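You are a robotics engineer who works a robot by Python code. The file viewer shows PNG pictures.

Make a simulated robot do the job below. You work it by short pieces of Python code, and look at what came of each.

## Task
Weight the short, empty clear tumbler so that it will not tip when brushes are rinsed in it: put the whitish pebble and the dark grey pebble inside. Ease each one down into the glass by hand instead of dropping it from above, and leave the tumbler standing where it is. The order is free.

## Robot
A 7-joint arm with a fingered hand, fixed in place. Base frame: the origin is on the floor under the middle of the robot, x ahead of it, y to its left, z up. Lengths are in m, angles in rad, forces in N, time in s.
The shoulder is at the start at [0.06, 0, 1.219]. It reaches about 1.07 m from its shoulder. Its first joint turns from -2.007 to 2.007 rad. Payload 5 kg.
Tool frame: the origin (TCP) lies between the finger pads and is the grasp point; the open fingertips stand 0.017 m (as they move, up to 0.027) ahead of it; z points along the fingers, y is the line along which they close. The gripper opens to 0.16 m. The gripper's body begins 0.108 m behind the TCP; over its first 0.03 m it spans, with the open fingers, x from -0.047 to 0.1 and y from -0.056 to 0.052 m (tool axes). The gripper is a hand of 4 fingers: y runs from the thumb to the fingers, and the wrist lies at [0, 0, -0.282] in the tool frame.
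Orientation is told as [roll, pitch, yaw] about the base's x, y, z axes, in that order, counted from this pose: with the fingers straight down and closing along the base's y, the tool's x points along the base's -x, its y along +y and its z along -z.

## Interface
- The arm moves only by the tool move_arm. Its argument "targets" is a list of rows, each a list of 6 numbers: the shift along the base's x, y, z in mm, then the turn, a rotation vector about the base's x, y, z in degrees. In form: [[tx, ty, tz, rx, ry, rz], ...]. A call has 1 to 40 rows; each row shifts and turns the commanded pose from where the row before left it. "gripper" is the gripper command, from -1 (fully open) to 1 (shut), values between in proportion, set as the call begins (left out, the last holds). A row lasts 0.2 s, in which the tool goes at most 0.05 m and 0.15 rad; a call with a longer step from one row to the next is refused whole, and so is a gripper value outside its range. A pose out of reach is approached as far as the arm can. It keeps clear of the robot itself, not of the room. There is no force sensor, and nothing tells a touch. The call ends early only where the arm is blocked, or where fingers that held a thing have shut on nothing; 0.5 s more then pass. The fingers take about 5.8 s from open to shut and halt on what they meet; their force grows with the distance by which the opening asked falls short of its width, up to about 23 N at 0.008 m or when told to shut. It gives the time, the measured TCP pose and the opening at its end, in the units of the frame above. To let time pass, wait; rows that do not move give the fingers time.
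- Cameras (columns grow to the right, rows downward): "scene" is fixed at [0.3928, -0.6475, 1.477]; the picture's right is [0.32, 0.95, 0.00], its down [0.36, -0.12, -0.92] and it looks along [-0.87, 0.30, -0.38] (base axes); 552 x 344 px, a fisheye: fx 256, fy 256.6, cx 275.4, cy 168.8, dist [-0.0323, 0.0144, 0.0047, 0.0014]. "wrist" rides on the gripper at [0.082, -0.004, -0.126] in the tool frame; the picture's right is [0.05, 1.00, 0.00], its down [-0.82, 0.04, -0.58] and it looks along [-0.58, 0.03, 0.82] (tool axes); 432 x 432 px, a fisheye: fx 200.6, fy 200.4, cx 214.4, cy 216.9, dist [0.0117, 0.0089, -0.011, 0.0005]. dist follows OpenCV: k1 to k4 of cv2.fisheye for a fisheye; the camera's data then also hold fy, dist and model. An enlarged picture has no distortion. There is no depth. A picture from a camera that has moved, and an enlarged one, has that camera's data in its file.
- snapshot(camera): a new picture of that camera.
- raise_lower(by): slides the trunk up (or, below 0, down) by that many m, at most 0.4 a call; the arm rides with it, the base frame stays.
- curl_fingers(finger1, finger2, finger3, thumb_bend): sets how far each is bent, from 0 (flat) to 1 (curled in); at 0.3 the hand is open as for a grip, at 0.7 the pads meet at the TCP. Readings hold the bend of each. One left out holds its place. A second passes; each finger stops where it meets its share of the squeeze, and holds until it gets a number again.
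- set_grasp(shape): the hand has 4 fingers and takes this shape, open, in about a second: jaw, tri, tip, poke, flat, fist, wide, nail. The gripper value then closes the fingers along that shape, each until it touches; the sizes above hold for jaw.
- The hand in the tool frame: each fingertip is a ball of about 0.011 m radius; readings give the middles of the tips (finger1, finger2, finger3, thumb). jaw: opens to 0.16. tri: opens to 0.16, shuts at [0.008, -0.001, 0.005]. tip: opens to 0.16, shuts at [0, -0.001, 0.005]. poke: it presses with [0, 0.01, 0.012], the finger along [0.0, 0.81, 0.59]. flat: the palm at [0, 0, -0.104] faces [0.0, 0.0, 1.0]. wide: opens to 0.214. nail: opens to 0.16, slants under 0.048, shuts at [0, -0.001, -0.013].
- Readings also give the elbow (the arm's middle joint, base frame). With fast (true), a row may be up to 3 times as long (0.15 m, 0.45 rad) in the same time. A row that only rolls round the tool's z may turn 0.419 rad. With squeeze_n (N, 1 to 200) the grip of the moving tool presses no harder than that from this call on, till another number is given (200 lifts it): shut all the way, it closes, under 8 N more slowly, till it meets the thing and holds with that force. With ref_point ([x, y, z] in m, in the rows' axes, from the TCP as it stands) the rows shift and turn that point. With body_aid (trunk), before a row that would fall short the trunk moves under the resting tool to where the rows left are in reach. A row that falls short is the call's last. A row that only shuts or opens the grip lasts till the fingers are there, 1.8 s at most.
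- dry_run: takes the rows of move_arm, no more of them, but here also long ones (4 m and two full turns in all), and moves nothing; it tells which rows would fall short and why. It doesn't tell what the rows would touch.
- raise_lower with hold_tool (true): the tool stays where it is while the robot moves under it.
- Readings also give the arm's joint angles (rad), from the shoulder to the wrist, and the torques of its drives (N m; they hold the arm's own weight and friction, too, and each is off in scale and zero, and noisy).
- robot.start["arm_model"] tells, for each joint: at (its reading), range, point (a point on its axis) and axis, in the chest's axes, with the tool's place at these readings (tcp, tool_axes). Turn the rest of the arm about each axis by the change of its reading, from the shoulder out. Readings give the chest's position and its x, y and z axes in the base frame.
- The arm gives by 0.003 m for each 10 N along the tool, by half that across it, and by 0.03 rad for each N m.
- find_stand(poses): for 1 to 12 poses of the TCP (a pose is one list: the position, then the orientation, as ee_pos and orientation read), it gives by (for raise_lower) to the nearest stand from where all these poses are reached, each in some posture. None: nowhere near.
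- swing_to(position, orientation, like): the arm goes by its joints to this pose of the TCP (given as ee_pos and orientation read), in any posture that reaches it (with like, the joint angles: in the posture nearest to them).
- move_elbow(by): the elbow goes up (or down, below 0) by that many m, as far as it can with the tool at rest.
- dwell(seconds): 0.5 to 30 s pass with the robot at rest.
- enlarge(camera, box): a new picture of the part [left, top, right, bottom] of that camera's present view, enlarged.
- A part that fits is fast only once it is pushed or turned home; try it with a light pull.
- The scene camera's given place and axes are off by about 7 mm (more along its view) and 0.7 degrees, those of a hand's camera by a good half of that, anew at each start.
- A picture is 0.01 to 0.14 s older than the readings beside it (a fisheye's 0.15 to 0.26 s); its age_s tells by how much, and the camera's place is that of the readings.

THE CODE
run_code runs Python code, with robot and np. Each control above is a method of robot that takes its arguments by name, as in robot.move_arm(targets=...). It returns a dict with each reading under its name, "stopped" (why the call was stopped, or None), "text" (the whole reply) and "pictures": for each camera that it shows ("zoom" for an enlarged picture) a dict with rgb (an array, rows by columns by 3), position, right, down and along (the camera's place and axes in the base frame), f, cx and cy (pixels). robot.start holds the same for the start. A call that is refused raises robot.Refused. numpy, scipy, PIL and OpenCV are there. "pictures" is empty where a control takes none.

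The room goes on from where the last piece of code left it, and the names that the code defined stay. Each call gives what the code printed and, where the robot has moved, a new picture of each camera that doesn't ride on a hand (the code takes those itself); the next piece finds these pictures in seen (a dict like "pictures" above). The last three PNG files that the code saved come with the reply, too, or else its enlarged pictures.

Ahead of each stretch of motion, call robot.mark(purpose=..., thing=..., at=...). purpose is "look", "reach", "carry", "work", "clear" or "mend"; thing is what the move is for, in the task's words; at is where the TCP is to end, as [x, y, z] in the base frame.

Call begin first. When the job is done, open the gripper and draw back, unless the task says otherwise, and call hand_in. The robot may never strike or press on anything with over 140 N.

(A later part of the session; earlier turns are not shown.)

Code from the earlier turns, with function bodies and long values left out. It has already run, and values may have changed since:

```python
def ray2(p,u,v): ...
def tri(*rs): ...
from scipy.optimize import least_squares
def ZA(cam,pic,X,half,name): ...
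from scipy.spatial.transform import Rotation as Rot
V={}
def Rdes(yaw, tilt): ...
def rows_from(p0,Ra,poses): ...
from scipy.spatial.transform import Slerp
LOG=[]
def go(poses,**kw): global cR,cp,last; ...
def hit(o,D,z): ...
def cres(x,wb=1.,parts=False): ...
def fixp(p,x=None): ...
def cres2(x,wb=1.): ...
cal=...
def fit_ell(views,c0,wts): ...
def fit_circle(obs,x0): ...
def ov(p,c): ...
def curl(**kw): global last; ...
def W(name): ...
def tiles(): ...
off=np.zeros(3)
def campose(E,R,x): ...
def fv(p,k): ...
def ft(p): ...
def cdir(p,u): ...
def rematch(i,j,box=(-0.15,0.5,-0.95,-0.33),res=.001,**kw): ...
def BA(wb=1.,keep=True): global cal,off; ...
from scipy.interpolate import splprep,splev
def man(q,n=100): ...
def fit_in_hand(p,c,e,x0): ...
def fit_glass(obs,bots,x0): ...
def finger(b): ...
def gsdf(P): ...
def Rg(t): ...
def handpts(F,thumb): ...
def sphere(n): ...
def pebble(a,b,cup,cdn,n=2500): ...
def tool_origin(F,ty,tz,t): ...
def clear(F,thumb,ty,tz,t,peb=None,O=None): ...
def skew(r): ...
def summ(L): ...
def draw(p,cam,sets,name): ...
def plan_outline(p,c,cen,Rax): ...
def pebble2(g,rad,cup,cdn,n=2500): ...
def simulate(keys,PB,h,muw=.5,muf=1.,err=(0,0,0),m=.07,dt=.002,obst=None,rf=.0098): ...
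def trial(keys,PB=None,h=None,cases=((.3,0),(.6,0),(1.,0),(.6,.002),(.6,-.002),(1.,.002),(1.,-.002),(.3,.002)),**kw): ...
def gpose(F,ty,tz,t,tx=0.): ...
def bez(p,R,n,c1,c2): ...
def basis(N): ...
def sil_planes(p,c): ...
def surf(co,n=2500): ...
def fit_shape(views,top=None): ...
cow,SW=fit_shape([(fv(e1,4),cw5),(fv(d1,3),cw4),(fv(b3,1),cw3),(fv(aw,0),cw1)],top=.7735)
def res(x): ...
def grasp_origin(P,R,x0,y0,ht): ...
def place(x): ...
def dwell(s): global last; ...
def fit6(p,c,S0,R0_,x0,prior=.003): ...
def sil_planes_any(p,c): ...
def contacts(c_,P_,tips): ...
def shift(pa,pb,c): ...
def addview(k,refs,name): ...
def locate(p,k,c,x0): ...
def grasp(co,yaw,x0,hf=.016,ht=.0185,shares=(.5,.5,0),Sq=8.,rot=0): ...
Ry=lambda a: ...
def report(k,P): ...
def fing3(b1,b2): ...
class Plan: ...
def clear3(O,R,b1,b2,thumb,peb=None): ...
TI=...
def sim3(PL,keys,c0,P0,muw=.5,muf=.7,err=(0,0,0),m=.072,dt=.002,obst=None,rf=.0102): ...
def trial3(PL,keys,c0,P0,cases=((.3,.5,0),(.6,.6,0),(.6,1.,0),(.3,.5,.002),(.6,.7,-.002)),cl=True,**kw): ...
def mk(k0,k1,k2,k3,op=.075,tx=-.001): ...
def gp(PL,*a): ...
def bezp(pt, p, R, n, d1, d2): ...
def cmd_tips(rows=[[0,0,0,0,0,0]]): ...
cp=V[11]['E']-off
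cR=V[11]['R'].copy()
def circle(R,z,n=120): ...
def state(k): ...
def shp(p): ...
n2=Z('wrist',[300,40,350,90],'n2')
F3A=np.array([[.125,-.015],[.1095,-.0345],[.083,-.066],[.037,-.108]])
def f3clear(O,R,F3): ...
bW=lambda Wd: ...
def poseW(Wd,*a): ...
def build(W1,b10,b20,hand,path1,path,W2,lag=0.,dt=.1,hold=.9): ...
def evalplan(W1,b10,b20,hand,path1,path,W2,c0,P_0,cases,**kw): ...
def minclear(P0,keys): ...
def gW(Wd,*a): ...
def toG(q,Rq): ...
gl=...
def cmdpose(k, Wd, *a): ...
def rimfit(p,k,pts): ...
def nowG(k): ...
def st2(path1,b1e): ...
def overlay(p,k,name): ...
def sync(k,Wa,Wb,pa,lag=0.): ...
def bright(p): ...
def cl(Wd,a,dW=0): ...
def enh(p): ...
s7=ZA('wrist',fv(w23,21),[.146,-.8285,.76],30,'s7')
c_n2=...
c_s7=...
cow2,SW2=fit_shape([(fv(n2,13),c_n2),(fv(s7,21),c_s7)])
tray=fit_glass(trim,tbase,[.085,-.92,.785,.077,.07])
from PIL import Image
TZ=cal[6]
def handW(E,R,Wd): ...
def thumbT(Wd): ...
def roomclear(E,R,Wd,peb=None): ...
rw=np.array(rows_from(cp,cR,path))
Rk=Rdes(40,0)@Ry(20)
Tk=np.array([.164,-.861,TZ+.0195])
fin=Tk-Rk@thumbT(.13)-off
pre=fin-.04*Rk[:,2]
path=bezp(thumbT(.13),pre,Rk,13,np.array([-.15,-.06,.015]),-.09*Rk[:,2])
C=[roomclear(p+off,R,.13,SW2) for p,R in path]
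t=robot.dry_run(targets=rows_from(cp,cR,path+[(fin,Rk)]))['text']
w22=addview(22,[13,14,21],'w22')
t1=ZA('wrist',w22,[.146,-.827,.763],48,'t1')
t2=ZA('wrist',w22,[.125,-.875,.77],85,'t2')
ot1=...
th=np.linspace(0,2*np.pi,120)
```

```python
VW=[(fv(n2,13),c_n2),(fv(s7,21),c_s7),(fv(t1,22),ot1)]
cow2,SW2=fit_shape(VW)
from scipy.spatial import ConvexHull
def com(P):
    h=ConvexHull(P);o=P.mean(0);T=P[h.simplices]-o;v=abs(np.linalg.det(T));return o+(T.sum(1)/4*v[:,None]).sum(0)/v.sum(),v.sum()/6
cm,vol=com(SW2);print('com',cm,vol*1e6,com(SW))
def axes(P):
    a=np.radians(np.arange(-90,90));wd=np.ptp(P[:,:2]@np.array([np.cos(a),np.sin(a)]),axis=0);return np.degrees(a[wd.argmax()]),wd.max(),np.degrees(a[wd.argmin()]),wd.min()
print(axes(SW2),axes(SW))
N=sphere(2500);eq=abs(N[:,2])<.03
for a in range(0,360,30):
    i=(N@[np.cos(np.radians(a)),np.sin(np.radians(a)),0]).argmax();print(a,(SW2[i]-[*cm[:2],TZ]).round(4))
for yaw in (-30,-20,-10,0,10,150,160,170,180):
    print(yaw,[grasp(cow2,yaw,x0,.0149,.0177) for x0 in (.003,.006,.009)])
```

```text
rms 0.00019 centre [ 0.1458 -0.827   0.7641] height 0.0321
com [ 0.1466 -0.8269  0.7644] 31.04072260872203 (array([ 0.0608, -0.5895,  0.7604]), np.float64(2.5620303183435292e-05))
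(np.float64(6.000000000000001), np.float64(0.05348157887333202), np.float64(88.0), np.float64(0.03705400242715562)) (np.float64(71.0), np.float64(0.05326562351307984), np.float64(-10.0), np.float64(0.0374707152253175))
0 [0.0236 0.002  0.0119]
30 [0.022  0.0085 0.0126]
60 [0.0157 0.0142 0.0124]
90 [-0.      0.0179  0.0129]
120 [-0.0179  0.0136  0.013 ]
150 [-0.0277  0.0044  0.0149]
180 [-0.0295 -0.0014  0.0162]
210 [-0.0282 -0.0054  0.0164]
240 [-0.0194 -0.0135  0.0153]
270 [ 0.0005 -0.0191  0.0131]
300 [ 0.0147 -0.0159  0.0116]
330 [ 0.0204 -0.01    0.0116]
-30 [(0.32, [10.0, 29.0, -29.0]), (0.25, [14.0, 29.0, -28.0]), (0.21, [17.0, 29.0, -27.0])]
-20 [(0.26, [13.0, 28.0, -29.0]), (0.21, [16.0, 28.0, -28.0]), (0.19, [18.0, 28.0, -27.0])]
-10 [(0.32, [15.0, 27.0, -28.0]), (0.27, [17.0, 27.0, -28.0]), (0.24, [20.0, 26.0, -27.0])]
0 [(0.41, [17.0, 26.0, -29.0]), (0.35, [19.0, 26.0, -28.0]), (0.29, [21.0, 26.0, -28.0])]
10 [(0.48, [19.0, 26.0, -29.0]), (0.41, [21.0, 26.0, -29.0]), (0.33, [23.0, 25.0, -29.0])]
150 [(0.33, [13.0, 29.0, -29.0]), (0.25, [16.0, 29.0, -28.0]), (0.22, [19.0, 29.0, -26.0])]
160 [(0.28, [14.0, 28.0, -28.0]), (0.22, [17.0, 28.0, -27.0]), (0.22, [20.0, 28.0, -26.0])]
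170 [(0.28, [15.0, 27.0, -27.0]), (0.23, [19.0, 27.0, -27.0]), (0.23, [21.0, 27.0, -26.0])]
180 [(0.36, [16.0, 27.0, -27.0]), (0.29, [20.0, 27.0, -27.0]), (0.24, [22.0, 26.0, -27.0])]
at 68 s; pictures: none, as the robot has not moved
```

```python
def outline2d(P,cm,n=720):
    Q=P[:,:2]-cm[:2];Q=Q[ConvexHull(Q).vertices];t,_=splprep(np.vstack([Q,Q[:1]]).T,s=1e-7,per=1);return np.array(splev(np.linspace(0,1,n,endpoint=False),t)).T
O2=outline2d(SW2,cm)
rot2=lambda a:np.array([[np.cos(a),-np.sin(a)],[np.sin(a),np.cos(a)]])
def push(c,th,Ts,cl_=.006,mu=.7,r=.0112,ds=.0002):
    c=np.array(c,float);th=np.radians(th);out=[]
    for a,b in zip(Ts[:-1],Ts[1:]):
        n_=int(np.linalg.norm(b-a)/ds)+1;d=(b-a)/n_
        for i in range(1,n_+1):
            T=a+d*i;P=c+O2@rot2(th).T;D=np.linalg.norm(P-T,axis=1);j=D.argmin()
            if D[j]>=r: continue
            n=(P[j]-T)/D[j];t=np.array([-n[1],n[0]]);q=P[j]-c;pq=np.array([-q[1],q[0]]);M=np.eye(2)+np.outer(pq,pq)/cl_**2
            f=np.linalg.solve(M,n*(r-D[j])+t*(d@t))
            if abs(f@t)>mu*(f@n): f=n+mu*np.sign(f@t)*t;f=f*(r-D[j])/max(n@M@f,.3)
            c=c+f;th+=pq@f/cl_**2
        out.append((c.round(4).tolist(),round(np.degrees(th).item(),1),'T->c',round(np.degrees(np.arctan2(*(c-T)[::-1])).item()-90,1)))
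    return out
dirv=lambda a:np.array([-np.sin(np.radians(a)),np.cos(np.radians(a))])
def mkT(T0,segs):
    Ts=[np.array(T0[:2])]
    for a,l in segs: Ts.append(Ts[-1]+l*dirv(a))
    return Ts
for a in (18,22,26,30,34):
    for cl_ in (.004,.012):
        print(a,cl_,push(cm[:2],0,mkT(Tk,[(a,.02),(a,.015),(a,.015)]),cl_))
```

```text
18 0.004 [([0.1391, -0.8165], 11.5, 'T->c', 36.3), ([0.1298, -0.8072], 30.8, 'T->c', 48.7), ([0.1205, -0.8014], 59.1, 'T->c', 66.8)]
18 0.012 [([0.14, -0.8159], 8.6, 'T->c', 34.4), ([0.1319, -0.8047], 21.6, 'T->c', 42.8), ([0.1235, -0.7954], 39.3, 'T->c', 54.2)]
22 0.004 [([0.1392, -0.816], 7.9, 'T->c', 33.2), ([0.13, -0.8053], 21.4, 'T->c', 41.9), ([0.12, -0.797], 41.9, 'T->c', 55.0)]
22 0.012 [([0.1398, -0.8156], 5.9, 'T->c', 31.8), ([0.1317, -0.8037], 14.9, 'T->c', 37.7), ([0.123, -0.793], 27.5, 'T->c', 45.8)]
26 0.004 [([0.1394, -0.8156], 4.2, 'T->c', 29.9), ([0.1308, -0.8037], 11.5, 'T->c', 34.7), ([0.1212, -0.7929], 22.8, 'T->c', 42.0)]
26 0.012 [([0.1398, -0.8154], 3.1, 'T->c', 29.2), ([0.1318, -0.8029], 8.0, 'T->c', 32.4), ([0.1233, -0.791], 14.9, 'T->c', 36.8)]
30 0.004 [([0.1398, -0.8154], 0.4, 'T->c', 26.6), ([0.132, -0.8025], 1.3, 'T->c', 27.2), ([0.1241, -0.7898], 2.6, 'T->c', 28.0)]
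30 0.012 [([0.1398, -0.8153], 0.3, 'T->c', 26.5), ([0.1322, -0.8025], 0.9, 'T->c', 26.9), ([0.1244, -0.7896], 1.7, 'T->c', 27.4)]
34 0.004 [([0.1402, -0.8153], -3.3, 'T->c', 23.4), ([0.1336, -0.802], -8.9, 'T->c', 19.8), ([0.1282, -0.7884], -17.4, 'T->c', 14.2)]
34 0.012 [([0.14, -0.8155], -2.5, 'T->c', 23.9), ([0.1328, -0.8024], -6.2, 'T->c', 21.5), ([0.1261, -0.7892], -11.5, 'T->c', 18.1)]
at 68 s; pictures: none, as the robot has not moved
```

```python
def cmdE(k,E,R): return E-(V[k]['E']-V[k]['cmd']),V[k]['cR']@V[k]['R'].T@R
def tipsW(k): return np.array([V[k]['E']+V[k]['R']@np.array(c)-[0,0,TZ] for c in V[k]['st']['fingertips']])
print(tipsW(22))
def thumbpose(T,R,Wd): return np.array(T)-R@thumbT(Wd),R
Tk=np.array([.164,-.861,TZ+.0205]);d3=np.r_[dirv(28),0]
poses=[thumbpose(Tk-s*Rk[:,2],Rk,.13) for s in (.033,.022,.011,.003)]
for s in (.001,.005,.011,.018,.025,.031,.036,.038):
    poses.append(thumbpose(Tk+s*d3,Rdes(40-s*100,0)@Ry(20-s*190),.13))
for E,R in poses: print(roomclear(E,R,.13,SW2))
path=[cmdE(22,*q) for q in poses]
t=robot.dry_run(targets=rows_from(cp,cR,path))['text'];assert t.startswith('every'),t
robot.mark(purpose='mend',thing='whitish pebble',at=path[-1][0].tolist())
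go(path)
w23=addview(23,[13,14,22],'w23');V[23]['cR']=cR.copy();print(tipsW(23))
t3=ZA('wrist',w23,[.130,-.80,.763],58,'t3')
```

```text
[[ 0.0542 -0.7526  0.0637]
 [ 0.0757 -0.7339  0.0532]
 [ 0.072  -0.6746  0.0632]
 [ 0.1741 -0.8523  0.0557]]
{'glass': 148.1, 'tray': 17.7, 'pad': 52.8, 'peb': 20.3, 'h': [59.4, 49.1, 59.0, 51.5], 'reach': 0.7588}
{'glass': 147.9, 'tray': 10.3, 'pad': 43.1, 'peb': 13.5, 'h': [49.0, 38.8, 48.6, 41.2], 'reach': 0.7628}
{'glass': 148.5, 'tray': 6.5, 'pad': 33.9, 'peb': 8.2, 'h': [38.7, 28.5, 38.3, 30.8], 'reach': 0.7668}
{'glass': 149.4, 'tray': 6.2, 'pad': 27.8, 'peb': 5.8, 'h': [31.2, 20.9, 30.8, 23.3], 'reach': 0.7699}
{'glass': 150.2, 'tray': 6.2, 'pad': 26.1, 'peb': 4.2, 'h': [28.3, 18.1, 28.1, 20.5], 'reach': 0.7705}
{'glass': 151.9, 'tray': 6.8, 'pad': 27.6, 'peb': 0.6, 'h': [27.9, 18.1, 28.5, 20.5], 'reach': 0.7686}
{'glass': 154.4, 'tray': 8.1, 'pad': 29.9, 'peb': -4.9, 'h': [27.3, 18.1, 29.2, 20.5], 'reach': 0.7656}
{'glass': 157.6, 'tray': 9.9, 'pad': 32.8, 'peb': -11.4, 'h': [26.6, 18.1, 30.0, 20.5], 'reach': 0.7622}
{'glass': 161.0, 'tray': 12.2, 'pad': 35.6, 'peb': -11.9, 'h': [25.9, 18.0, 30.8, 20.5], 'reach': 0.7588}
{'glass': 163.6, 'tray': 14.4, 'pad': 38.2, 'peb': -12.2, 'h': [25.4, 18.0, 31.5, 20.5], 'reach': 0.7558}
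{'glass': 164.2, 'tray': 16.5, 'pad': 40.3, 'peb': -11.4, 'h': [24.9, 18.0, 32.0, 20.5], 'reach': 0.7534}
{'glass': 164.5, 'tray': 17.4, 'pad': 41.2, 'peb': -11.5, 'h': [24.7, 18.0, 32.3, 20.5], 'reach': 0.7524}
{'stopped': None, 'time': 71.0, 'ee_pos': [0.1015, -0.7655, 0.7738], 'orientation': [-0.003, 0.223, 0.631], 'width': 0.1307, 'bend': [0.38, 0.38, 0.02, 0.38], 'fingertips': [[0.0298, 0.075, 0.0073], [-0.0005, 0.0756, 0.0075], [-0.0302, 0.1236, -0.0137], [0.0003, -0.0775, 0.0045]], 'joint angles': [1.368, 1.428, -0.204, 0.759, -0.265, 1.0, 2.426], 'joint torques': [0.63, -34.63, -1.69, -11.28, -0.51, -0.12, -0.24]}
cam-derived tcp [ 0.1023 -0.7663  0.7726] cmd [ 0.0987 -0.7664  0.7742] rot err deg [ 0.0192 -0.0687 -0.1954]
cal [-0.0049  0.0029  0.0022 -0.0009 -0.0028 -0.0025  0.749 ] matches [9, 10, 49] E [ 0.1011 -0.7661  0.7734] E-cmd [ 0.0024  0.0002 -0.0008]
[[ 0.0321 -0.7237  0.0237]
 [ 0.0556 -0.7058  0.0167]
 [ 0.0545 -0.6471  0.0306]
 [ 0.1458 -0.8295  0.0203]]
t3 3.21 times; it has an f, cx and cy of its own (432, 432, 3) {'position': [0.0623, -0.7995, 0.9133], 'right': [-0.6299, 0.7766, 0.0078], 'down': [0.72, 0.5802, 0.3809], 'along': [0.2914, 0.2456, -0.9245], 'f': 643.4, 'cx': 419.9, 'cy': 258.8, 'age_s': 0.17}
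at 71 s; pictures: scene, w23.png, t3.png
```

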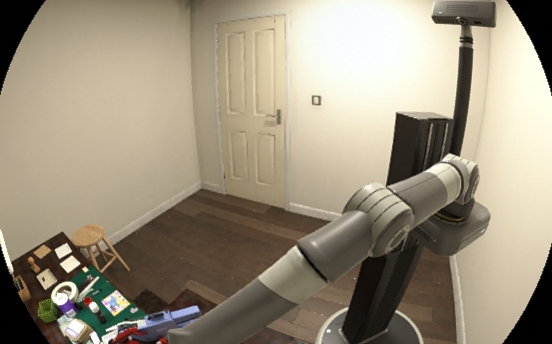

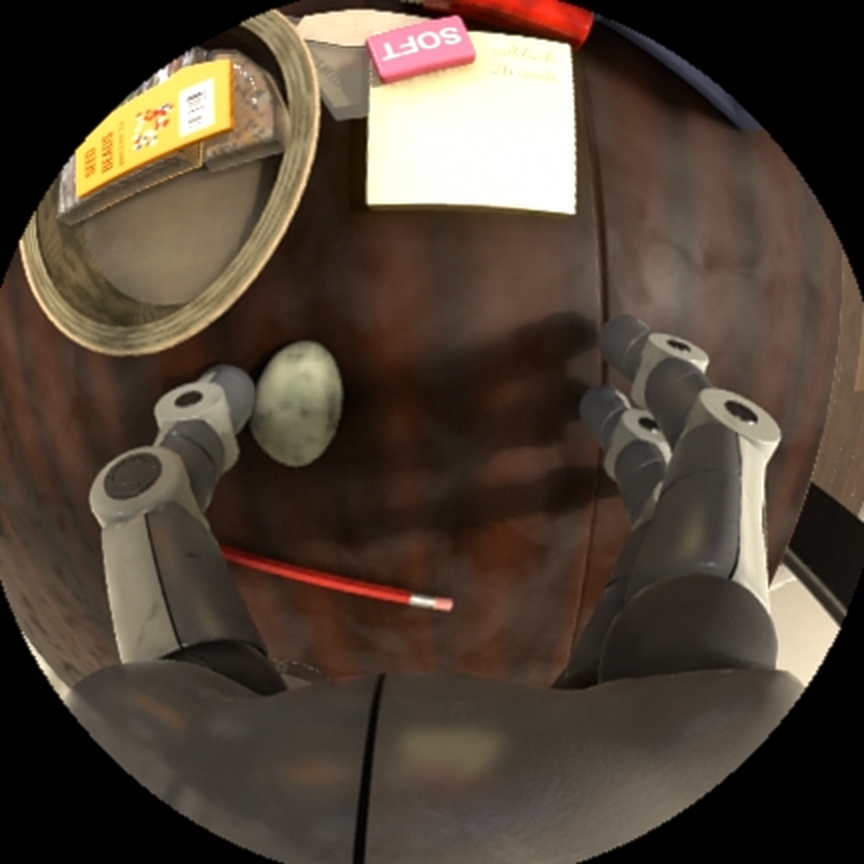

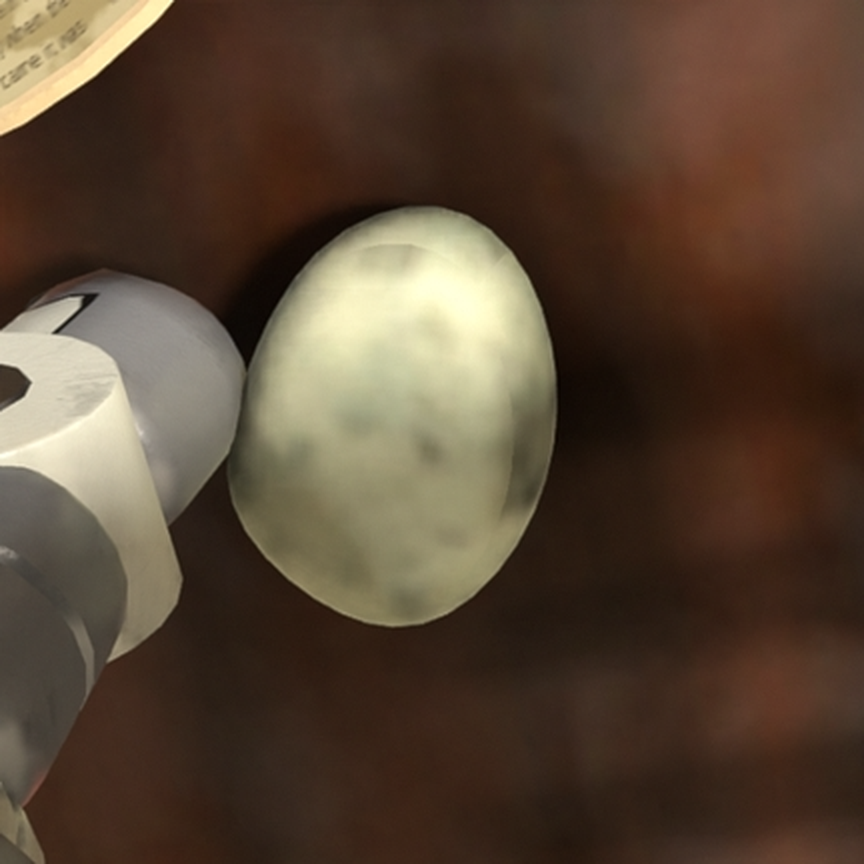

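```python
ot3=man([(425,206),(470,216),(505,245),(535,292),(552,345),(557,400),(549,468),(528,526),(490,581),(445,616),(400,627),(355,619),(300,590),(255,543),(232,497),(228,462),(238,415),(250,365),(272,312),(305,265),(345,230),(385,212)])
SWc=SW2-cm
def planar(p,k,oc,x0):
    N,h=sil_planes_any(fv(p,k),oc)
    def res(x): return ((SWc@Rot.from_euler('z',x[2]).as_matrix().T+[x[0],x[1],cm[2]])@N.T).max(0)-h
    s=least_squares(res,[x0[0],x0[1],np.radians(x0[2])],x_scale=[.01,.01,1]);print('c',s.x[:2],'rot',np.degrees(s.x[2]),'rms',np.std(s.fun),np.mean(s.fun));return s.x[:2],np.degrees(s.x[2])
c23,a23=planar(t3,23,ot3,[.13,-.80,25])
T23=tipsW(23)[3];print(np.linalg.norm(c23-T23[:2]),np.degrees(np.arctan2(*(c23-T23[:2])[::-1]))-90)
for mu in (.05,.1,.15,.2,.3,.7):
    for cl_ in (.004,.008,.014): print(mu,cl_,push(cm[:2],0,[Tk[:2]+[0,-.002],T23[:2]],cl_,mu))
```

```text
c [ 0.1352 -0.8024] rot 18.29883528136632 rms 0.0003148329915587793 7.82540737871265e-05
0.029048877814996103 21.33072163491572
0.05 0.004 [([0.1356, -0.8009], 18.9, 'T->c', 19.5)]
0.05 0.008 [([0.1365, -0.8006], 17.6, 'T->c', 17.8)]
0.05 0.014 [([0.1378, -0.8002], 13.7, 'T->c', 15.2)]
0.1 0.004 [([0.1347, -0.8011], 15.4, 'T->c', 21.4)]
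0.1 0.008 [([0.1353, -0.8009], 14.3, 'T->c', 20.0)]
0.1 0.014 [([0.1363, -0.8005], 10.6, 'T->c', 18.2)]
0.15 0.004 [([0.1337, -0.8012], 11.1, 'T->c', 23.2)]
0.15 0.008 [([0.1341, -0.801], 9.8, 'T->c', 22.4)]
0.15 0.014 [([0.1346, -0.8007], 6.7, 'T->c', 21.3)]
0.2 0.004 [([0.1324, -0.8011], 3.5, 'T->c', 25.2)]
0.2 0.008 [([0.1325, -0.801], 2.3, 'T->c', 25.0)]
0.2 0.014 [([0.1325, -0.8009], 1.2, 'T->c', 25.0)]
0.3 0.004 [([0.1321, -0.8011], 1.2, 'T->c', 25.7)]
0.3 0.008 [([0.1322, -0.801], 1.0, 'T->c', 25.6)]
0.3 0.014 [([0.1323, -0.801], 0.7, 'T->c', 25.4)]
0.7 0.004 [([0.1321, -0.8011], 1.2, 'T->c', 25.7)]
0.7 0.008 [([0.1322, -0.801], 1.0, 'T->c', 25.6)]
0.7 0.014 [([0.1322, -0.801], 0.7, 'T->c', 25.4)]
at 71 s; pictures: none, as the robot has not moved
```

```python
def rake(k,a,l,Wa,Wb,Rb,n,h=.0205):
    T0=V[k]['E']+V[k]['R']@thumbT(Wa);S=Slerp([0,1],Rot.from_matrix([V[k]['R'],Rb]));out=[]
    for i in range(1,n+1):
        t=i/n;s=min(1,.5*t+.5*(3*t*t-2*t**3));Wn=max(Wb,Wa-.0276*(.2*i+.1));T=T0+s*np.r_[l*dirv(a),TZ+h-T0[2]]
        out.append(thumbpose(T,S(s).as_matrix(),Wn));print(round(Wn,3),out[-1][0],roomclear(*out[-1],Wn))
    path=[cmdE(k,*q) for q in out];t=robot.dry_run(targets=rows_from(cp,cR,path))['text'];assert t.startswith('every'),t
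    return path
print(push(c23,a23,mkT(T23,[(17,.035)]),.006,.07),push(c23,a23,mkT(T23,[(17,.035)]),.006,.7))
path=rake(23,17,.035,.13,.092,Rdes(22,0)@Ry(4),8,h=.020)
for y in (-10,-5,0,5,10): print(y,robot.dry_run(targets=rows_from(cp,cR,path+[(np.array([.105,-.738,.7703]),Rdes(y,0))]))['text'][:150])
robot.mark(purpose='mend',thing='whitish pebble',at=path[-1][0].tolist())
go(path,gripper=1-2*.092/.16)
w24=addview(24,[14,22,23],'w24');V[24]['cR']=cR.copy();print(tipsW(24))
t4=ZA('wrist',w24,[.120,-.77,.763],58,'t4')
```

```text
[([0.1198, -0.7701], 34.4, 'T->c', 31.4)] [([0.1198, -0.7701], 34.4, 'T->c', 31.4)]
0.122 [ 0.1038 -0.7657  0.7732] {'glass': 164.7, 'tray': 17.3, 'pad': 43.6, 'h': [23.9, 17.6, 32.0, 20.8], 'reach': 0.7559}
0.116 [ 0.1058 -0.7627  0.773 ] {'glass': 162.7, 'tray': 19.8, 'pad': 48.7, 'h': [23.1, 17.3, 32.3, 20.7], 'reach': 0.7565}
0.111 [ 0.1078 -0.759   0.7729] {'glass': 160.8, 'tray': 22.9, 'pad': 54.6, 'h': [22.2, 17.1, 32.7, 20.6], 'reach': 0.7568}
0.105 [ 0.1097 -0.7549  0.7727] {'glass': 159.0, 'tray': 26.4, 'pad': 60.7, 'h': [21.4, 17.0, 33.4, 20.4], 'reach': 0.7569}
0.1 [ 0.1115 -0.751   0.7727] {'glass': 157.6, 'tray': 29.9, 'pad': 66.1, 'h': [20.6, 17.0, 34.2, 20.3], 'reach': 0.757}
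0.094 [ 0.1131 -0.7477  0.7726] {'glass': 156.4, 'tray': 33.3, 'pad': 68.0, 'h': [20.1, 17.0, 35.0, 20.2], 'reach': 0.7573}
0.092 [ 0.1138 -0.7439  0.7727] {'glass': 156.1, 'tray': 36.1, 'pad': 69.6, 'h': [19.6, 17.2, 35.9, 20.1], 'reach': 0.7564}
0.092 [ 0.1141 -0.7407  0.7727] {'glass': 156.2, 'tray': 38.2, 'pad': 70.7, 'h': [19.4, 17.3, 36.5, 20.0], 'reach': 0.7551}
-10 every row is in reach
fingertips at the last pose, as now bent (base frame): [[0.09, -0.657, 0.763], [0.12, -0.663, 0.763], [0.158, -0.62, 0.785], [0.
-5 every row is in reach
fingertips at the last pose, as now bent (base frame): [[0.083, -0.659, 0.763], [0.113, -0.662, 0.763], [0.147, -0.616, 0.785], 
0 every row is in reach
fingertips at the last pose, as now bent (base frame): [[0.077, -0.661, 0.763], [0.107, -0.662, 0.763], [0.137, -0.613, 0.785], 
5 every row is in reach
fingertips at the last pose, as now bent (base frame): [[0.07, -0.664, 0.763], [0.1, -0.662, 0.763], [0.126, -0.611, 0.785], [0.
10 every row is in reach
fingertips at the last pose, as now bent (base frame): [[0.064, -0.668, 0.763], [0.094, -0.663, 0.763], [0.115, -0.609, 0.785], 
{'stopped': None, 'time': 73.0, 'ee_pos': [0.1136, -0.7409, 0.7723], 'orientation': [0.003, 0.067, 0.386], 'width': 0.092, 'bend': [0.47, 0.47, 0.01, 0.47], 'fingertips': [[0.0293, 0.0561, 0.0067], [0.0002, 0.057, 0.0073], [-0.0304, 0.1254, -0.0149], [0.0005, -0.0583, 0.004]], 'joint angles': [1.408, 1.428, -0.175, 0.738, -0.182, 1.136, 2.513], 'joint torques': [0.0, -35.76, -1.26, -10.21, -0.13, 0.03, -0.04]}
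cam-derived tcp [ 0.114  -0.7397  0.7727] cmd [ 0.1117 -0.7409  0.7735] rot err deg [ 0.3725 -0.1314 -0.1106]
cal [-0.005   0.0029  0.0021 -0.001  -0.0026 -0.0024  0.749 ] matches [42, 27, 23] E [ 0.1135 -0.7402  0.7732] E-cmd [ 0.0018  0.0007 -0.0003]
[[ 0.0649 -0.6993  0.0198]
 [ 0.0914 -0.6876  0.0172]
 [ 0.0954 -0.6123  0.0377]
 [ 0.1347 -0.7945  0.0198]]
t4 3.28 times; it has an f, cx and cy of its own (432, 432, 3) {'position': [0.0477, -0.7714, 0.9035], 'right': [-0.4234, 0.9059, 0.0081], 'down': [0.7746, 0.3574, 0.5219], 'along': [0.4699, 0.2272, -0.853], 'f': 658.4, 'cx': 367.1, 'cy': 301.6, 'age_s': 0.17}
at 73 s; pictures: scene, w24.png, t4.png
```

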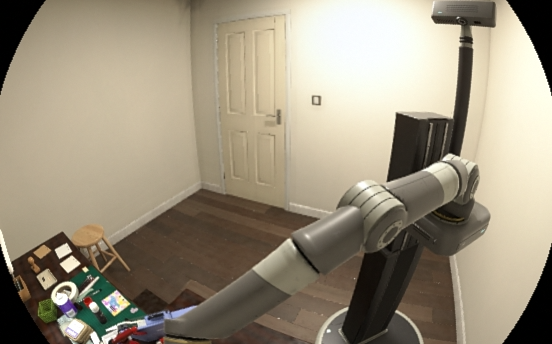

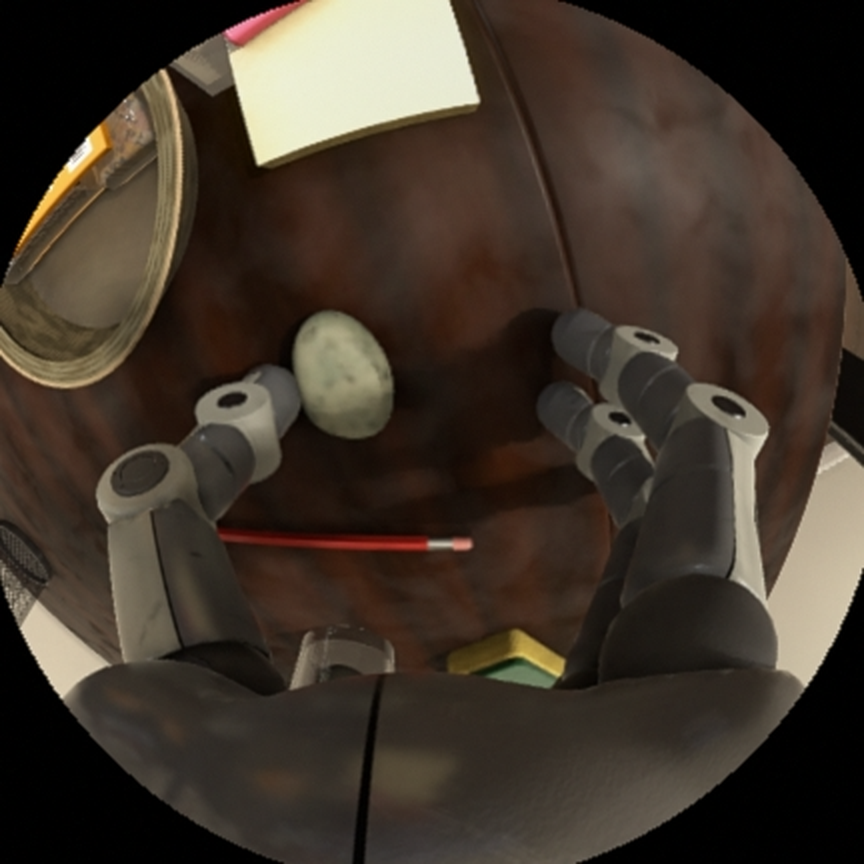

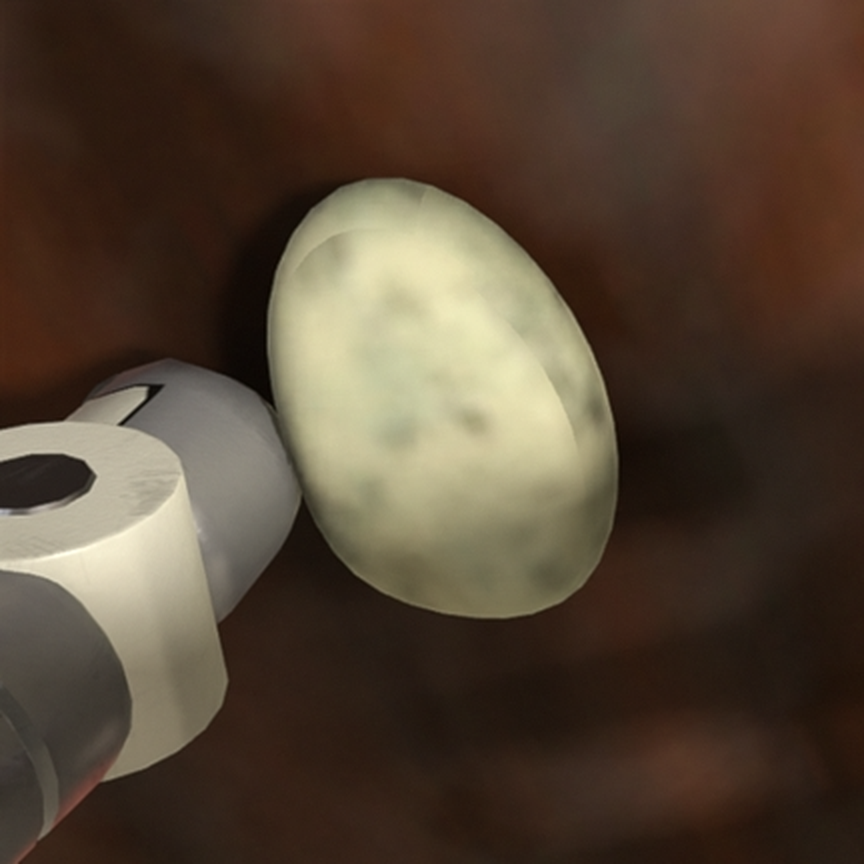

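```python
ot4=man([(380,178),(425,184),(470,206),(510,238),(548,282),(580,335),(604,392),(617,455),(616,510),(598,562),(568,600),(530,615),(495,618),(440,612),(390,598),(350,570),(320,530),(300,482),(281,425),(269,370),(269,315),(280,258),(305,213),(340,187)])
c24,a24=planar(t4,24,ot4,[.12,-.77,35])
T24=tipsW(24)[3];print(np.linalg.norm(c24-T24[:2]),np.degrees(np.arctan2(*(c24-T24[:2])[::-1]))-90)
# joint shape refinement: move cameras into the pebble's first frame
def backcam(p,c,a):
    q=dict(p);Ri=Rot.from_euler('z',-a,degrees=True).as_matrix()
    q['position']=Ri@(np.array(p['position'])-[*c,0])+[*cm[:2],0]
    for n in ('right','down','along'): q[n]=Ri@np.array(p[n])
    return q
for it in range(4):
    cow3,SW3=fit_shape(VW+[(backcam(fv(t3,23),c23,a23),ot3),(backcam(fv(t4,24),c24,a24),ot4)])
    SWc=SW3-cm;c23,a23=planar(t3,23,ot3,[*c23,a23]);c24,a24=planar(t4,24,ot4,[*c24,a24])
print(com(SW3))
for a in range(0,360,30):
    i=(N@[np.cos(np.radians(a)),np.sin(np.radians(a)),0]).argmax();print(a,(SW3[i]-[*cm[:2],TZ]).round(4))
for yaw in (-40,-30,-25,-20,-15,-10):
    print(yaw,[grasp(cow3,yaw,x0,.0149,.0177) for x0 in (.004,.007,.010,.013)])
```

```text
c [ 0.1198 -0.7686] rot 37.51944138530579 rms 0.00037936873634955733 0.0001186600919127156
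0.02985639152745706 29.987882494227193
rms 0.00022 centre [ 0.1457 -0.8268  0.764 ] height 0.032
c [ 0.1354 -0.8024] rot 18.128978392510966 rms 0.00021395449638865675 5.665859418158421e-05
c [ 0.1199 -0.7686] rot 37.387987419721114 rms 0.0002697238477578122 8.182461190037151e-05
rms 0.00022 centre [ 0.1456 -0.8268  0.7639] height 0.0319
c [ 0.1355 -0.8023] rot 18.081876020126224 rms 0.00020332330197659143 4.207516450152897e-05
c [ 0.12   -0.7686] rot 37.317214239871454 rms 0.00026078820685894905 6.755076421925024e-05
rms 0.00022 centre [ 0.1456 -0.8268  0.7639] height 0.0318
c [ 0.1356 -0.8023] rot 18.062488237544574 rms 0.0001999216541609708 3.553845147697563e-05
c [ 0.1201 -0.7686] rot 37.28146848302873 rms 0.00025682054714698006 6.064000812929953e-05
rms 0.00023 centre [ 0.1455 -0.8268  0.7638] height 0.0318
c [ 0.1357 -0.8023] rot 18.049586692420423 rms 0.00019809225806885234 3.1417625723962554e-05
c [ 0.1201 -0.7686] rot 37.268741713305225 rms 0.00025418418303875827 5.6206257037024725e-05
(array([ 0.1463, -0.8267,  0.7642]), np.float64(3.0917174216442287e-05))
0 [0.0237 0.002  0.0112]
30 [0.022  0.009  0.0122]
60 [0.0163 0.014  0.0127]
90 [0.0004 0.0178 0.0132]
120 [-0.0185  0.0133  0.0127]
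150 [-0.028   0.0044  0.0139]
180 [-0.0296 -0.0011  0.015 ]
210 [-0.0283 -0.0055  0.0158]
240 [-0.0197 -0.0133  0.0155]
270 [ 0.0004 -0.019   0.0137]
300 [ 0.0152 -0.0157  0.0118]
330 [ 0.0205 -0.0102  0.0112]
-40 [(0.38, [9.0, 30.0, -30.0]), (0.29, [13.0, 31.0, -29.0]), (0.23, [17.0, 31.0, -27.0]), (0.26, [20.0, 30.0, -26.0])]
-30 [(0.3, [11.0, 29.0, -29.0]), (0.24, [15.0, 29.0, -28.0]), (0.19, [17.0, 29.0, -27.0]), (0.23, [20.0, 29.0, -25.0])]
-25 [(0.26, [12.0, 28.0, -29.0]), (0.22, [15.0, 28.0, -28.0]), (0.18, [18.0, 28.0, -27.0]), (0.21, [20.0, 28.0, -26.0])]
-20 [(0.23, [13.0, 28.0, -28.0]), (0.2, [16.0, 28.0, -28.0]), (0.18, [19.0, 28.0, -27.0]), (0.2, [21.0, 27.0, -26.0])]
-15 [(0.26, [14.0, 27.0, -28.0]), (0.22, [17.0, 27.0, -28.0]), (0.19, [19.0, 27.0, -27.0]), (0.22, [21.0, 27.0, -26.0])]
-10 [(0.3, [15.0, 27.0, -28.0]), (0.25, [18.0, 27.0, -28.0]), (0.22, [20.0, 26.0, -27.0]), (0.24, [22.0, 26.0, -26.0])]
at 73 s; pictures: none, as the robot has not moved
```

```python
O2=outline2d(SW3,cm)
for a in (28,30,32,34): print(a,push(c24,a24,mkT(T24,[(a,.018),(16,.009)]),.006,.1))
path=rake(24,32,.018,.092,.051,Rdes(16,0),9,h=.0182)
robot.mark(purpose='reach',thing='whitish pebble',at=path[-1][0].tolist())
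go(path,gripper=1-2*.051/.16)
w25=addview(25,[14,23,24],'w25');V[25]['cR']=cR.copy();print(tipsW(25))
t5=ZA('wrist',w25,[.108,-.745,.763],62,'t5')
```

```text
28 [([0.1113, -0.7523], 37.7, 'T->c', 29.7), ([0.107, -0.7447], 43.5, 'T->c', 33.6)]
30 [([0.1114, -0.7523], 35.4, 'T->c', 28.3), ([0.1073, -0.7445], 40.9, 'T->c', 31.7)]
32 [([0.1115, -0.7523], 33.2, 'T->c', 26.9), ([0.1076, -0.7444], 38.1, 'T->c', 30.0)]
34 [([0.1116, -0.7523], 31.0, 'T->c', 25.5), ([0.1079, -0.7443], 35.4, 'T->c', 28.3)]
0.084 [ 0.1147 -0.7426  0.7729] {'glass': 155.8, 'tray': 38.8, 'pad': 70.9, 'h': [19.7, 17.8, 37.6, 20.0], 'reach': 0.759}
0.078 [ 0.1152 -0.7433  0.7726] {'glass': 155.5, 'tray': 39.4, 'pad': 71.1, 'h': [19.1, 17.5, 37.5, 19.8], 'reach': 0.7602}
0.073 [ 0.1156 -0.7437  0.7723] {'glass': 155.3, 'tray': 40.2, 'pad': 71.4, 'h': [18.5, 17.1, 37.3, 19.5], 'reach': 0.7612}
0.067 [ 0.1158 -0.7439  0.772 ] {'glass': 155.4, 'tray': 40.8, 'pad': 71.7, 'h': [17.8, 16.7, 37.1, 19.3], 'reach': 0.762}
0.062 [ 0.116  -0.7441  0.7717] {'glass': 155.5, 'tray': 41.0, 'pad': 72.0, 'h': [17.2, 16.3, 37.0, 19.0], 'reach': 0.7628}
0.056 [ 0.1161 -0.7444  0.7713] {'glass': 155.7, 'tray': 41.1, 'pad': 72.4, 'h': [16.6, 16.0, 36.8, 18.8], 'reach': 0.7637}
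0.051 [ 0.1162 -0.7449  0.7711] {'glass': 155.9, 'tray': 41.1, 'pad': 72.6, 'h': [16.1, 15.7, 36.8, 18.5], 'reach': 0.7646}
0.051 [ 0.1156 -0.7432  0.7709] {'glass': 156.7, 'tray': 41.9, 'pad': 72.8, 'h': [15.6, 15.5, 36.8, 18.3], 'reach': 0.7633}
0.051 [ 0.1152 -0.742   0.7708] {'glass': 157.3, 'tray': 42.5, 'pad': 73.0, 'h': [15.3, 15.3, 36.7, 18.2], 'reach': 0.7624}
{'stopped': None, 'time': 75.3, 'ee_pos': [0.1136, -0.7411, 0.7718], 'orientation': [-0.007, 0.005, 0.279], 'width': 0.0505, 'bend': [0.57, 0.57, 0.02, 0.57], 'fingertips': [[0.0298, 0.0361, 0.0061], [0.0008, 0.036, 0.0061], [-0.03, 0.1236, -0.0146], [-0.0006, -0.0393, 0.0053]], 'joint angles': [1.44, 1.445, -0.157, 0.702, -0.136, 1.168, 2.555], 'joint torques': [0.32, -35.24, -0.68, -9.81, 0.07, 0.1, -0.06]}
cam-derived tcp [ 0.1158 -0.7407  0.7706] cmd [ 0.1134 -0.7427  0.7711] rot err deg [-0.0554  0.132  -0.0639]
cal [-0.005   0.0029  0.0021 -0.001  -0.0026 -0.0024  0.7491] matches [44, 8, 65] E [ 0.1146 -0.7417  0.7702] E-cmd [ 0.0012  0.001  -0.0009]
[[ 0.076  -0.7153  0.015 ]
 [ 0.1039 -0.7074  0.0149]
 [ 0.1093 -0.6145  0.0349]
 [ 0.126  -0.7794  0.0161]]
t5 3.17 times; it has an f, cx and cy of its own (432, 432, 3) {'position': [0.0385, -0.766, 0.8967], 'right': [-0.3257, 0.9454, -0.0068], 'down': [0.7736, 0.2706, 0.5729], 'along': [0.5435, 0.1814, -0.8196], 'f': 636.2, 'cx': 224.8, 'cy': 299.3, 'age_s': 0.17}
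at 75 s; pictures: scene, w25.png, t5.png
```

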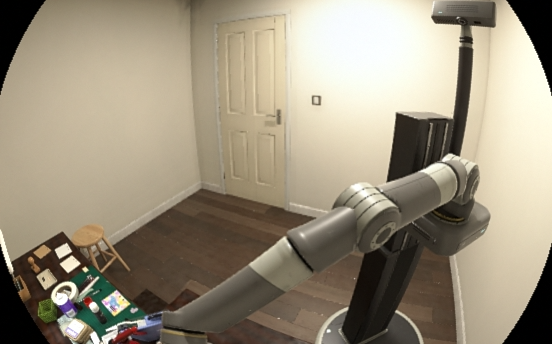

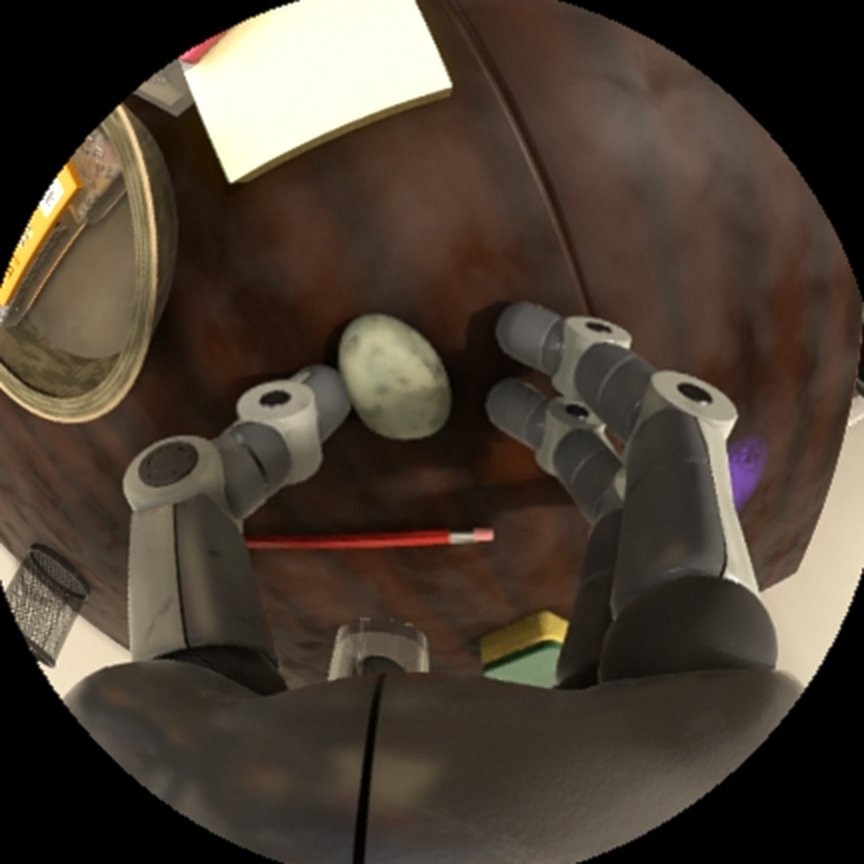

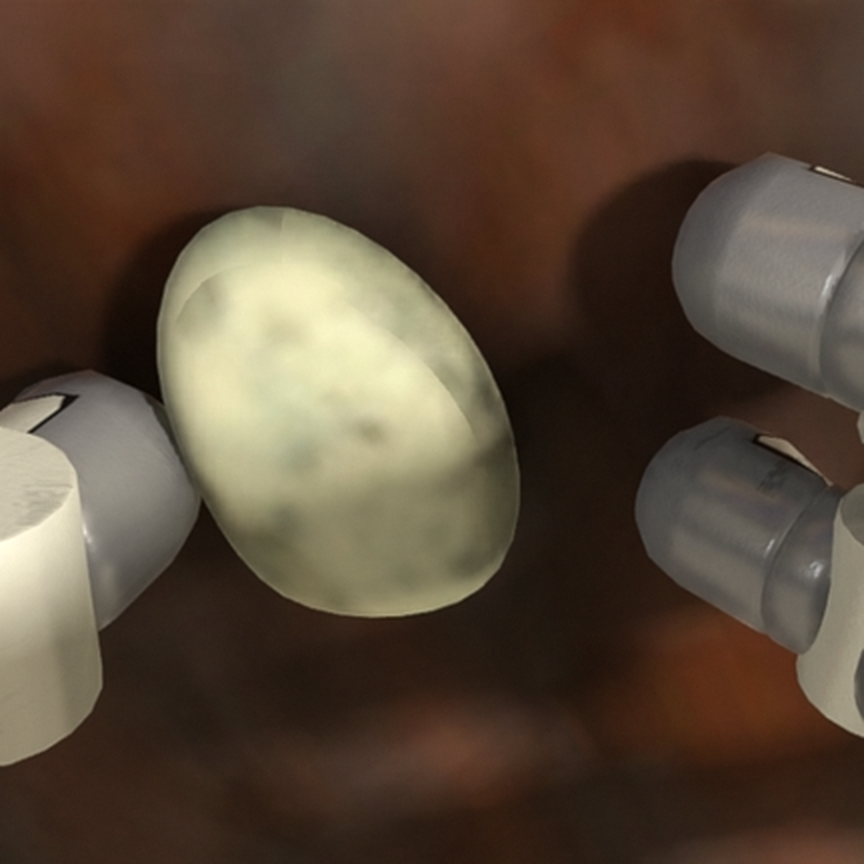

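```python
ot5=man([(265,206),(310,212),(355,230),(400,262),(440,298),(477,345),(503,398),(518,455),(518,510),(503,562),(470,596),(425,613),(370,618),(320,610),(275,592),(238,556),(205,508),(180,458),(163,400),(157,335),(166,283),(190,240),(225,214)])
c25,a25=planar(t5,25,ot5,[.11,-.75,37])
print('in tool',V[25]['R'].T@(np.r_[c25,cm[2]]-V[25]['E']),'rel',a25-16)
for k in (15,16,17): print(k,V[k]['st']['fingertips'],V[k]['st']['bend'],V[k]['E'])
im=Image.new('RGB',(1728,864))
for i,k in enumerate((15,16)): im.paste(Image.fromarray(V[k]['w']['rgb']).crop((110,100,310,300)).resize((864,864),Image.LANCZOS),(864*i,0))
im.save('cmp.png')
```

```text
c [ 0.1115 -0.7513] rot 43.62675831079626 rms 0.00022055856227904975 -6.999899232025231e-05
in tool [ 0.0056 -0.0084  0.0059] rel 27.626758310796262
15 [[0.0297, 0.0369, 0.0058], [0.0003, 0.0373, 0.0056], [-0.03, 0.125, -0.0153], [0.0005, -0.0393, 0.0041]] [0.57, 0.57, 0.01, 0.57] [ 0.047  -0.6946  0.7702]
16 [[0.0291, 0.019, 0.0058], [-0.0004, 0.0288, 0.0061], [-0.0301, 0.0946, 0.0051], [-0.0007, -0.0282, 0.0046]] [0.66, 0.61, 0.27, 0.62] [ 0.365  -0.6818  0.8679]
17 [[0.0302, 0.0231, 0.0057], [0.0006, 0.0323, 0.0059], [-0.0301, 0.0946, 0.0051], [0.0001, -0.0325, 0.0044]] [0.64, 0.59, 0.27, 0.6] [ 0.3661 -0.6809  0.8604]
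at 75 s; pictures: cmp.png
```

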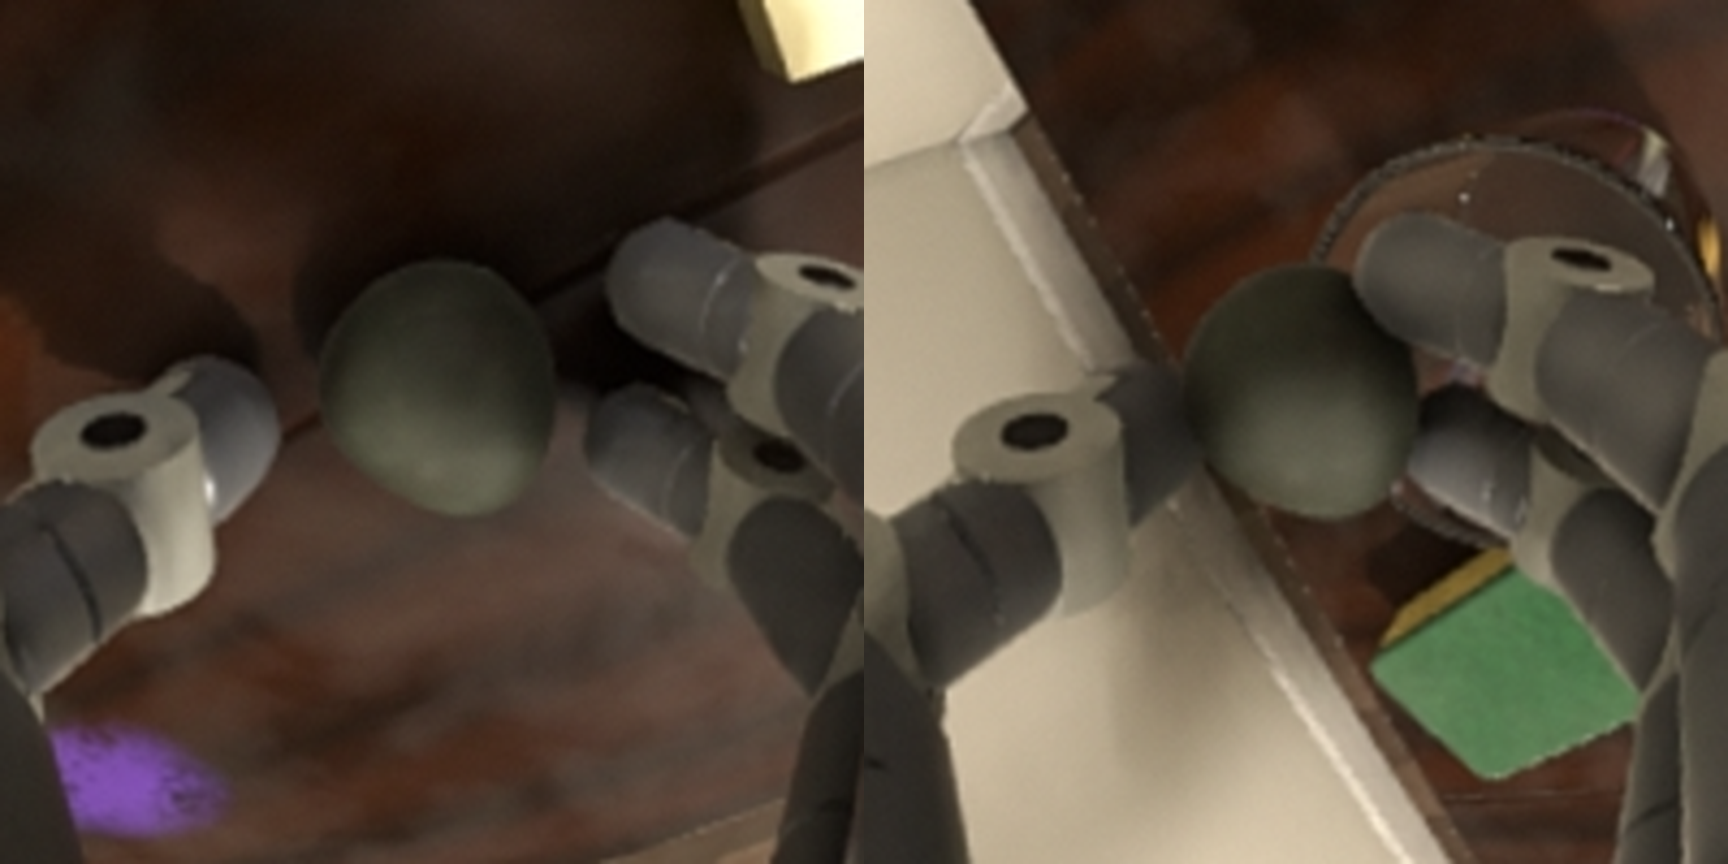

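```python
B3,B4,B5=backcam(fv(t3,23),c23,a23),backcam(fv(t4,24),c24,a24),backcam(fv(t5,25),c25,a25)
print(tri(ray2(fv(t1,22),464,428),ray2(fv(n2,13),372,586)),tri(ray2(fv(t1,22),464,428),ray2(fv(s7,21),510,713)))
print(tri(ray2(fv(t1,22),464,428),ray2(fv(n2,13),372,586),ray2(fv(s7,21),510,713),ray2(B3,428,447),ray2(B4,470,417),ray2(B5,370,430)))
print(tri(ray2(fv(t1,22),358,574),ray2(fv(n2,13),258,568),ray2(B3,405,602),ray2(B4,550,575)))
for yaw in (-25,-20,-15,-10,-5):
    for sh in ((.5,.5,0),(.25,.75,0),(0,1,0)):
        print(yaw,sh,[grasp(cow3,yaw,x0,.0149,.0170,sh) for x0 in (.004,.006,.008,.010)])
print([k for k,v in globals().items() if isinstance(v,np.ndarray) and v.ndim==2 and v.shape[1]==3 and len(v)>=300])
Image.fromarray(V[21]['w']['rgb']).crop((220,105,330,215)).resize((864,864),Image.LANCZOS).save('b1.png')
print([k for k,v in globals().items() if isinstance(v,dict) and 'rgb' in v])
```

```text
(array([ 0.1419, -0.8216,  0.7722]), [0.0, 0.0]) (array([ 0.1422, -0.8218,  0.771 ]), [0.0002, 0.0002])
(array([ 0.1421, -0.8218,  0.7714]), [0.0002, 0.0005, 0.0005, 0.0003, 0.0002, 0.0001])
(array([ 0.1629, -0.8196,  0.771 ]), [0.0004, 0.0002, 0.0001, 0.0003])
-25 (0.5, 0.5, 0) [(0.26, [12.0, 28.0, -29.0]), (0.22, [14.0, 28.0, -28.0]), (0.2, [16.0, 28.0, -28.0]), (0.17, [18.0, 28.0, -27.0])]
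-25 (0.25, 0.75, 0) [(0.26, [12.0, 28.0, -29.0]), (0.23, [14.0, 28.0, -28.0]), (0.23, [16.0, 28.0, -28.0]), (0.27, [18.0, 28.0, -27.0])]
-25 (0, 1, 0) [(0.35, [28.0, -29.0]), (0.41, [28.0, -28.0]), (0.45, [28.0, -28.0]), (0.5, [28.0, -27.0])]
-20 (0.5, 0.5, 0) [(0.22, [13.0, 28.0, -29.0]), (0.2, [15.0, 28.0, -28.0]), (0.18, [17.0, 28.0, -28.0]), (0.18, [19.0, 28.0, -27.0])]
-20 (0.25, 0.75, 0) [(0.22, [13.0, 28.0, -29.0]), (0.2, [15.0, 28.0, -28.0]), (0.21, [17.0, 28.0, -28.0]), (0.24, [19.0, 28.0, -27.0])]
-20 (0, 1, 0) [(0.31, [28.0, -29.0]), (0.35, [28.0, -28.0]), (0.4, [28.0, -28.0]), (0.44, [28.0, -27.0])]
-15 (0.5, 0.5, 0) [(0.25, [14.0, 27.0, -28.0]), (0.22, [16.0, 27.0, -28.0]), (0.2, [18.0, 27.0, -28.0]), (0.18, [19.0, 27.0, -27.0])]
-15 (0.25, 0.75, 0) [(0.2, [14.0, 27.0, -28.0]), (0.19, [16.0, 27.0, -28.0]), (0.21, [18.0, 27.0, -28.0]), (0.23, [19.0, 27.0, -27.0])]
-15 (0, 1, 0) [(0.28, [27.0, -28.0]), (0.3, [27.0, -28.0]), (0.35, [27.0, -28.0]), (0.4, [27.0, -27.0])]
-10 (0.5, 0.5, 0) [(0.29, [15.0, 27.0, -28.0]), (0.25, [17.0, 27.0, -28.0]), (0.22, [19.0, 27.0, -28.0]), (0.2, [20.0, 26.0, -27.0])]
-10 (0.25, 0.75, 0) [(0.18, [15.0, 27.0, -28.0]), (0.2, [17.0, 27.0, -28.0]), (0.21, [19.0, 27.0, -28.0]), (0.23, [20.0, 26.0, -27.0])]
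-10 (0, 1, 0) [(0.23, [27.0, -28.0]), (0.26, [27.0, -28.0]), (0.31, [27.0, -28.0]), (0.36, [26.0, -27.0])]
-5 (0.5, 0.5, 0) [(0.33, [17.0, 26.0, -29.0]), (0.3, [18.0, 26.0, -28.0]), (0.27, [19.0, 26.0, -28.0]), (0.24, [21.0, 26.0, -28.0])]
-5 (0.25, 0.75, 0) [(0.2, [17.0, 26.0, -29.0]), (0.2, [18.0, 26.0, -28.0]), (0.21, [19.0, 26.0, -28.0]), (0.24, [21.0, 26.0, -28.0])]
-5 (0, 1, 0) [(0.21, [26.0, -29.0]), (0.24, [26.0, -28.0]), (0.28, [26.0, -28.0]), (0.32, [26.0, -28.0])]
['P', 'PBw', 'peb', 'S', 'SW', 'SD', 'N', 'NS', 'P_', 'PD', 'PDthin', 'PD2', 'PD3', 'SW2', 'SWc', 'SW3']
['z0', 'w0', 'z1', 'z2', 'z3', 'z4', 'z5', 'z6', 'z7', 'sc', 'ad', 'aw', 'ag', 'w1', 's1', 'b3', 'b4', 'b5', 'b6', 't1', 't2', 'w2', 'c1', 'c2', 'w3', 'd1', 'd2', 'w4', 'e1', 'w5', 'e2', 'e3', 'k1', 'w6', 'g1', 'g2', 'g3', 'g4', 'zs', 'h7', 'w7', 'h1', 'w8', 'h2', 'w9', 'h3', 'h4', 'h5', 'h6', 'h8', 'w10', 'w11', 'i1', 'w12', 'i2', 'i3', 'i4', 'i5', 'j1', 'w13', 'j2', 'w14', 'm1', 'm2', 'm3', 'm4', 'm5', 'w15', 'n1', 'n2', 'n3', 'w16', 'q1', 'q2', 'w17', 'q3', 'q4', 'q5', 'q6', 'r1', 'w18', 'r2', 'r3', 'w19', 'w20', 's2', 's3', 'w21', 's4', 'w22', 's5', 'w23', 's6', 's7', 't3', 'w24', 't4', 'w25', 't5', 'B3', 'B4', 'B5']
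at 75 s; pictures: b1.png
```

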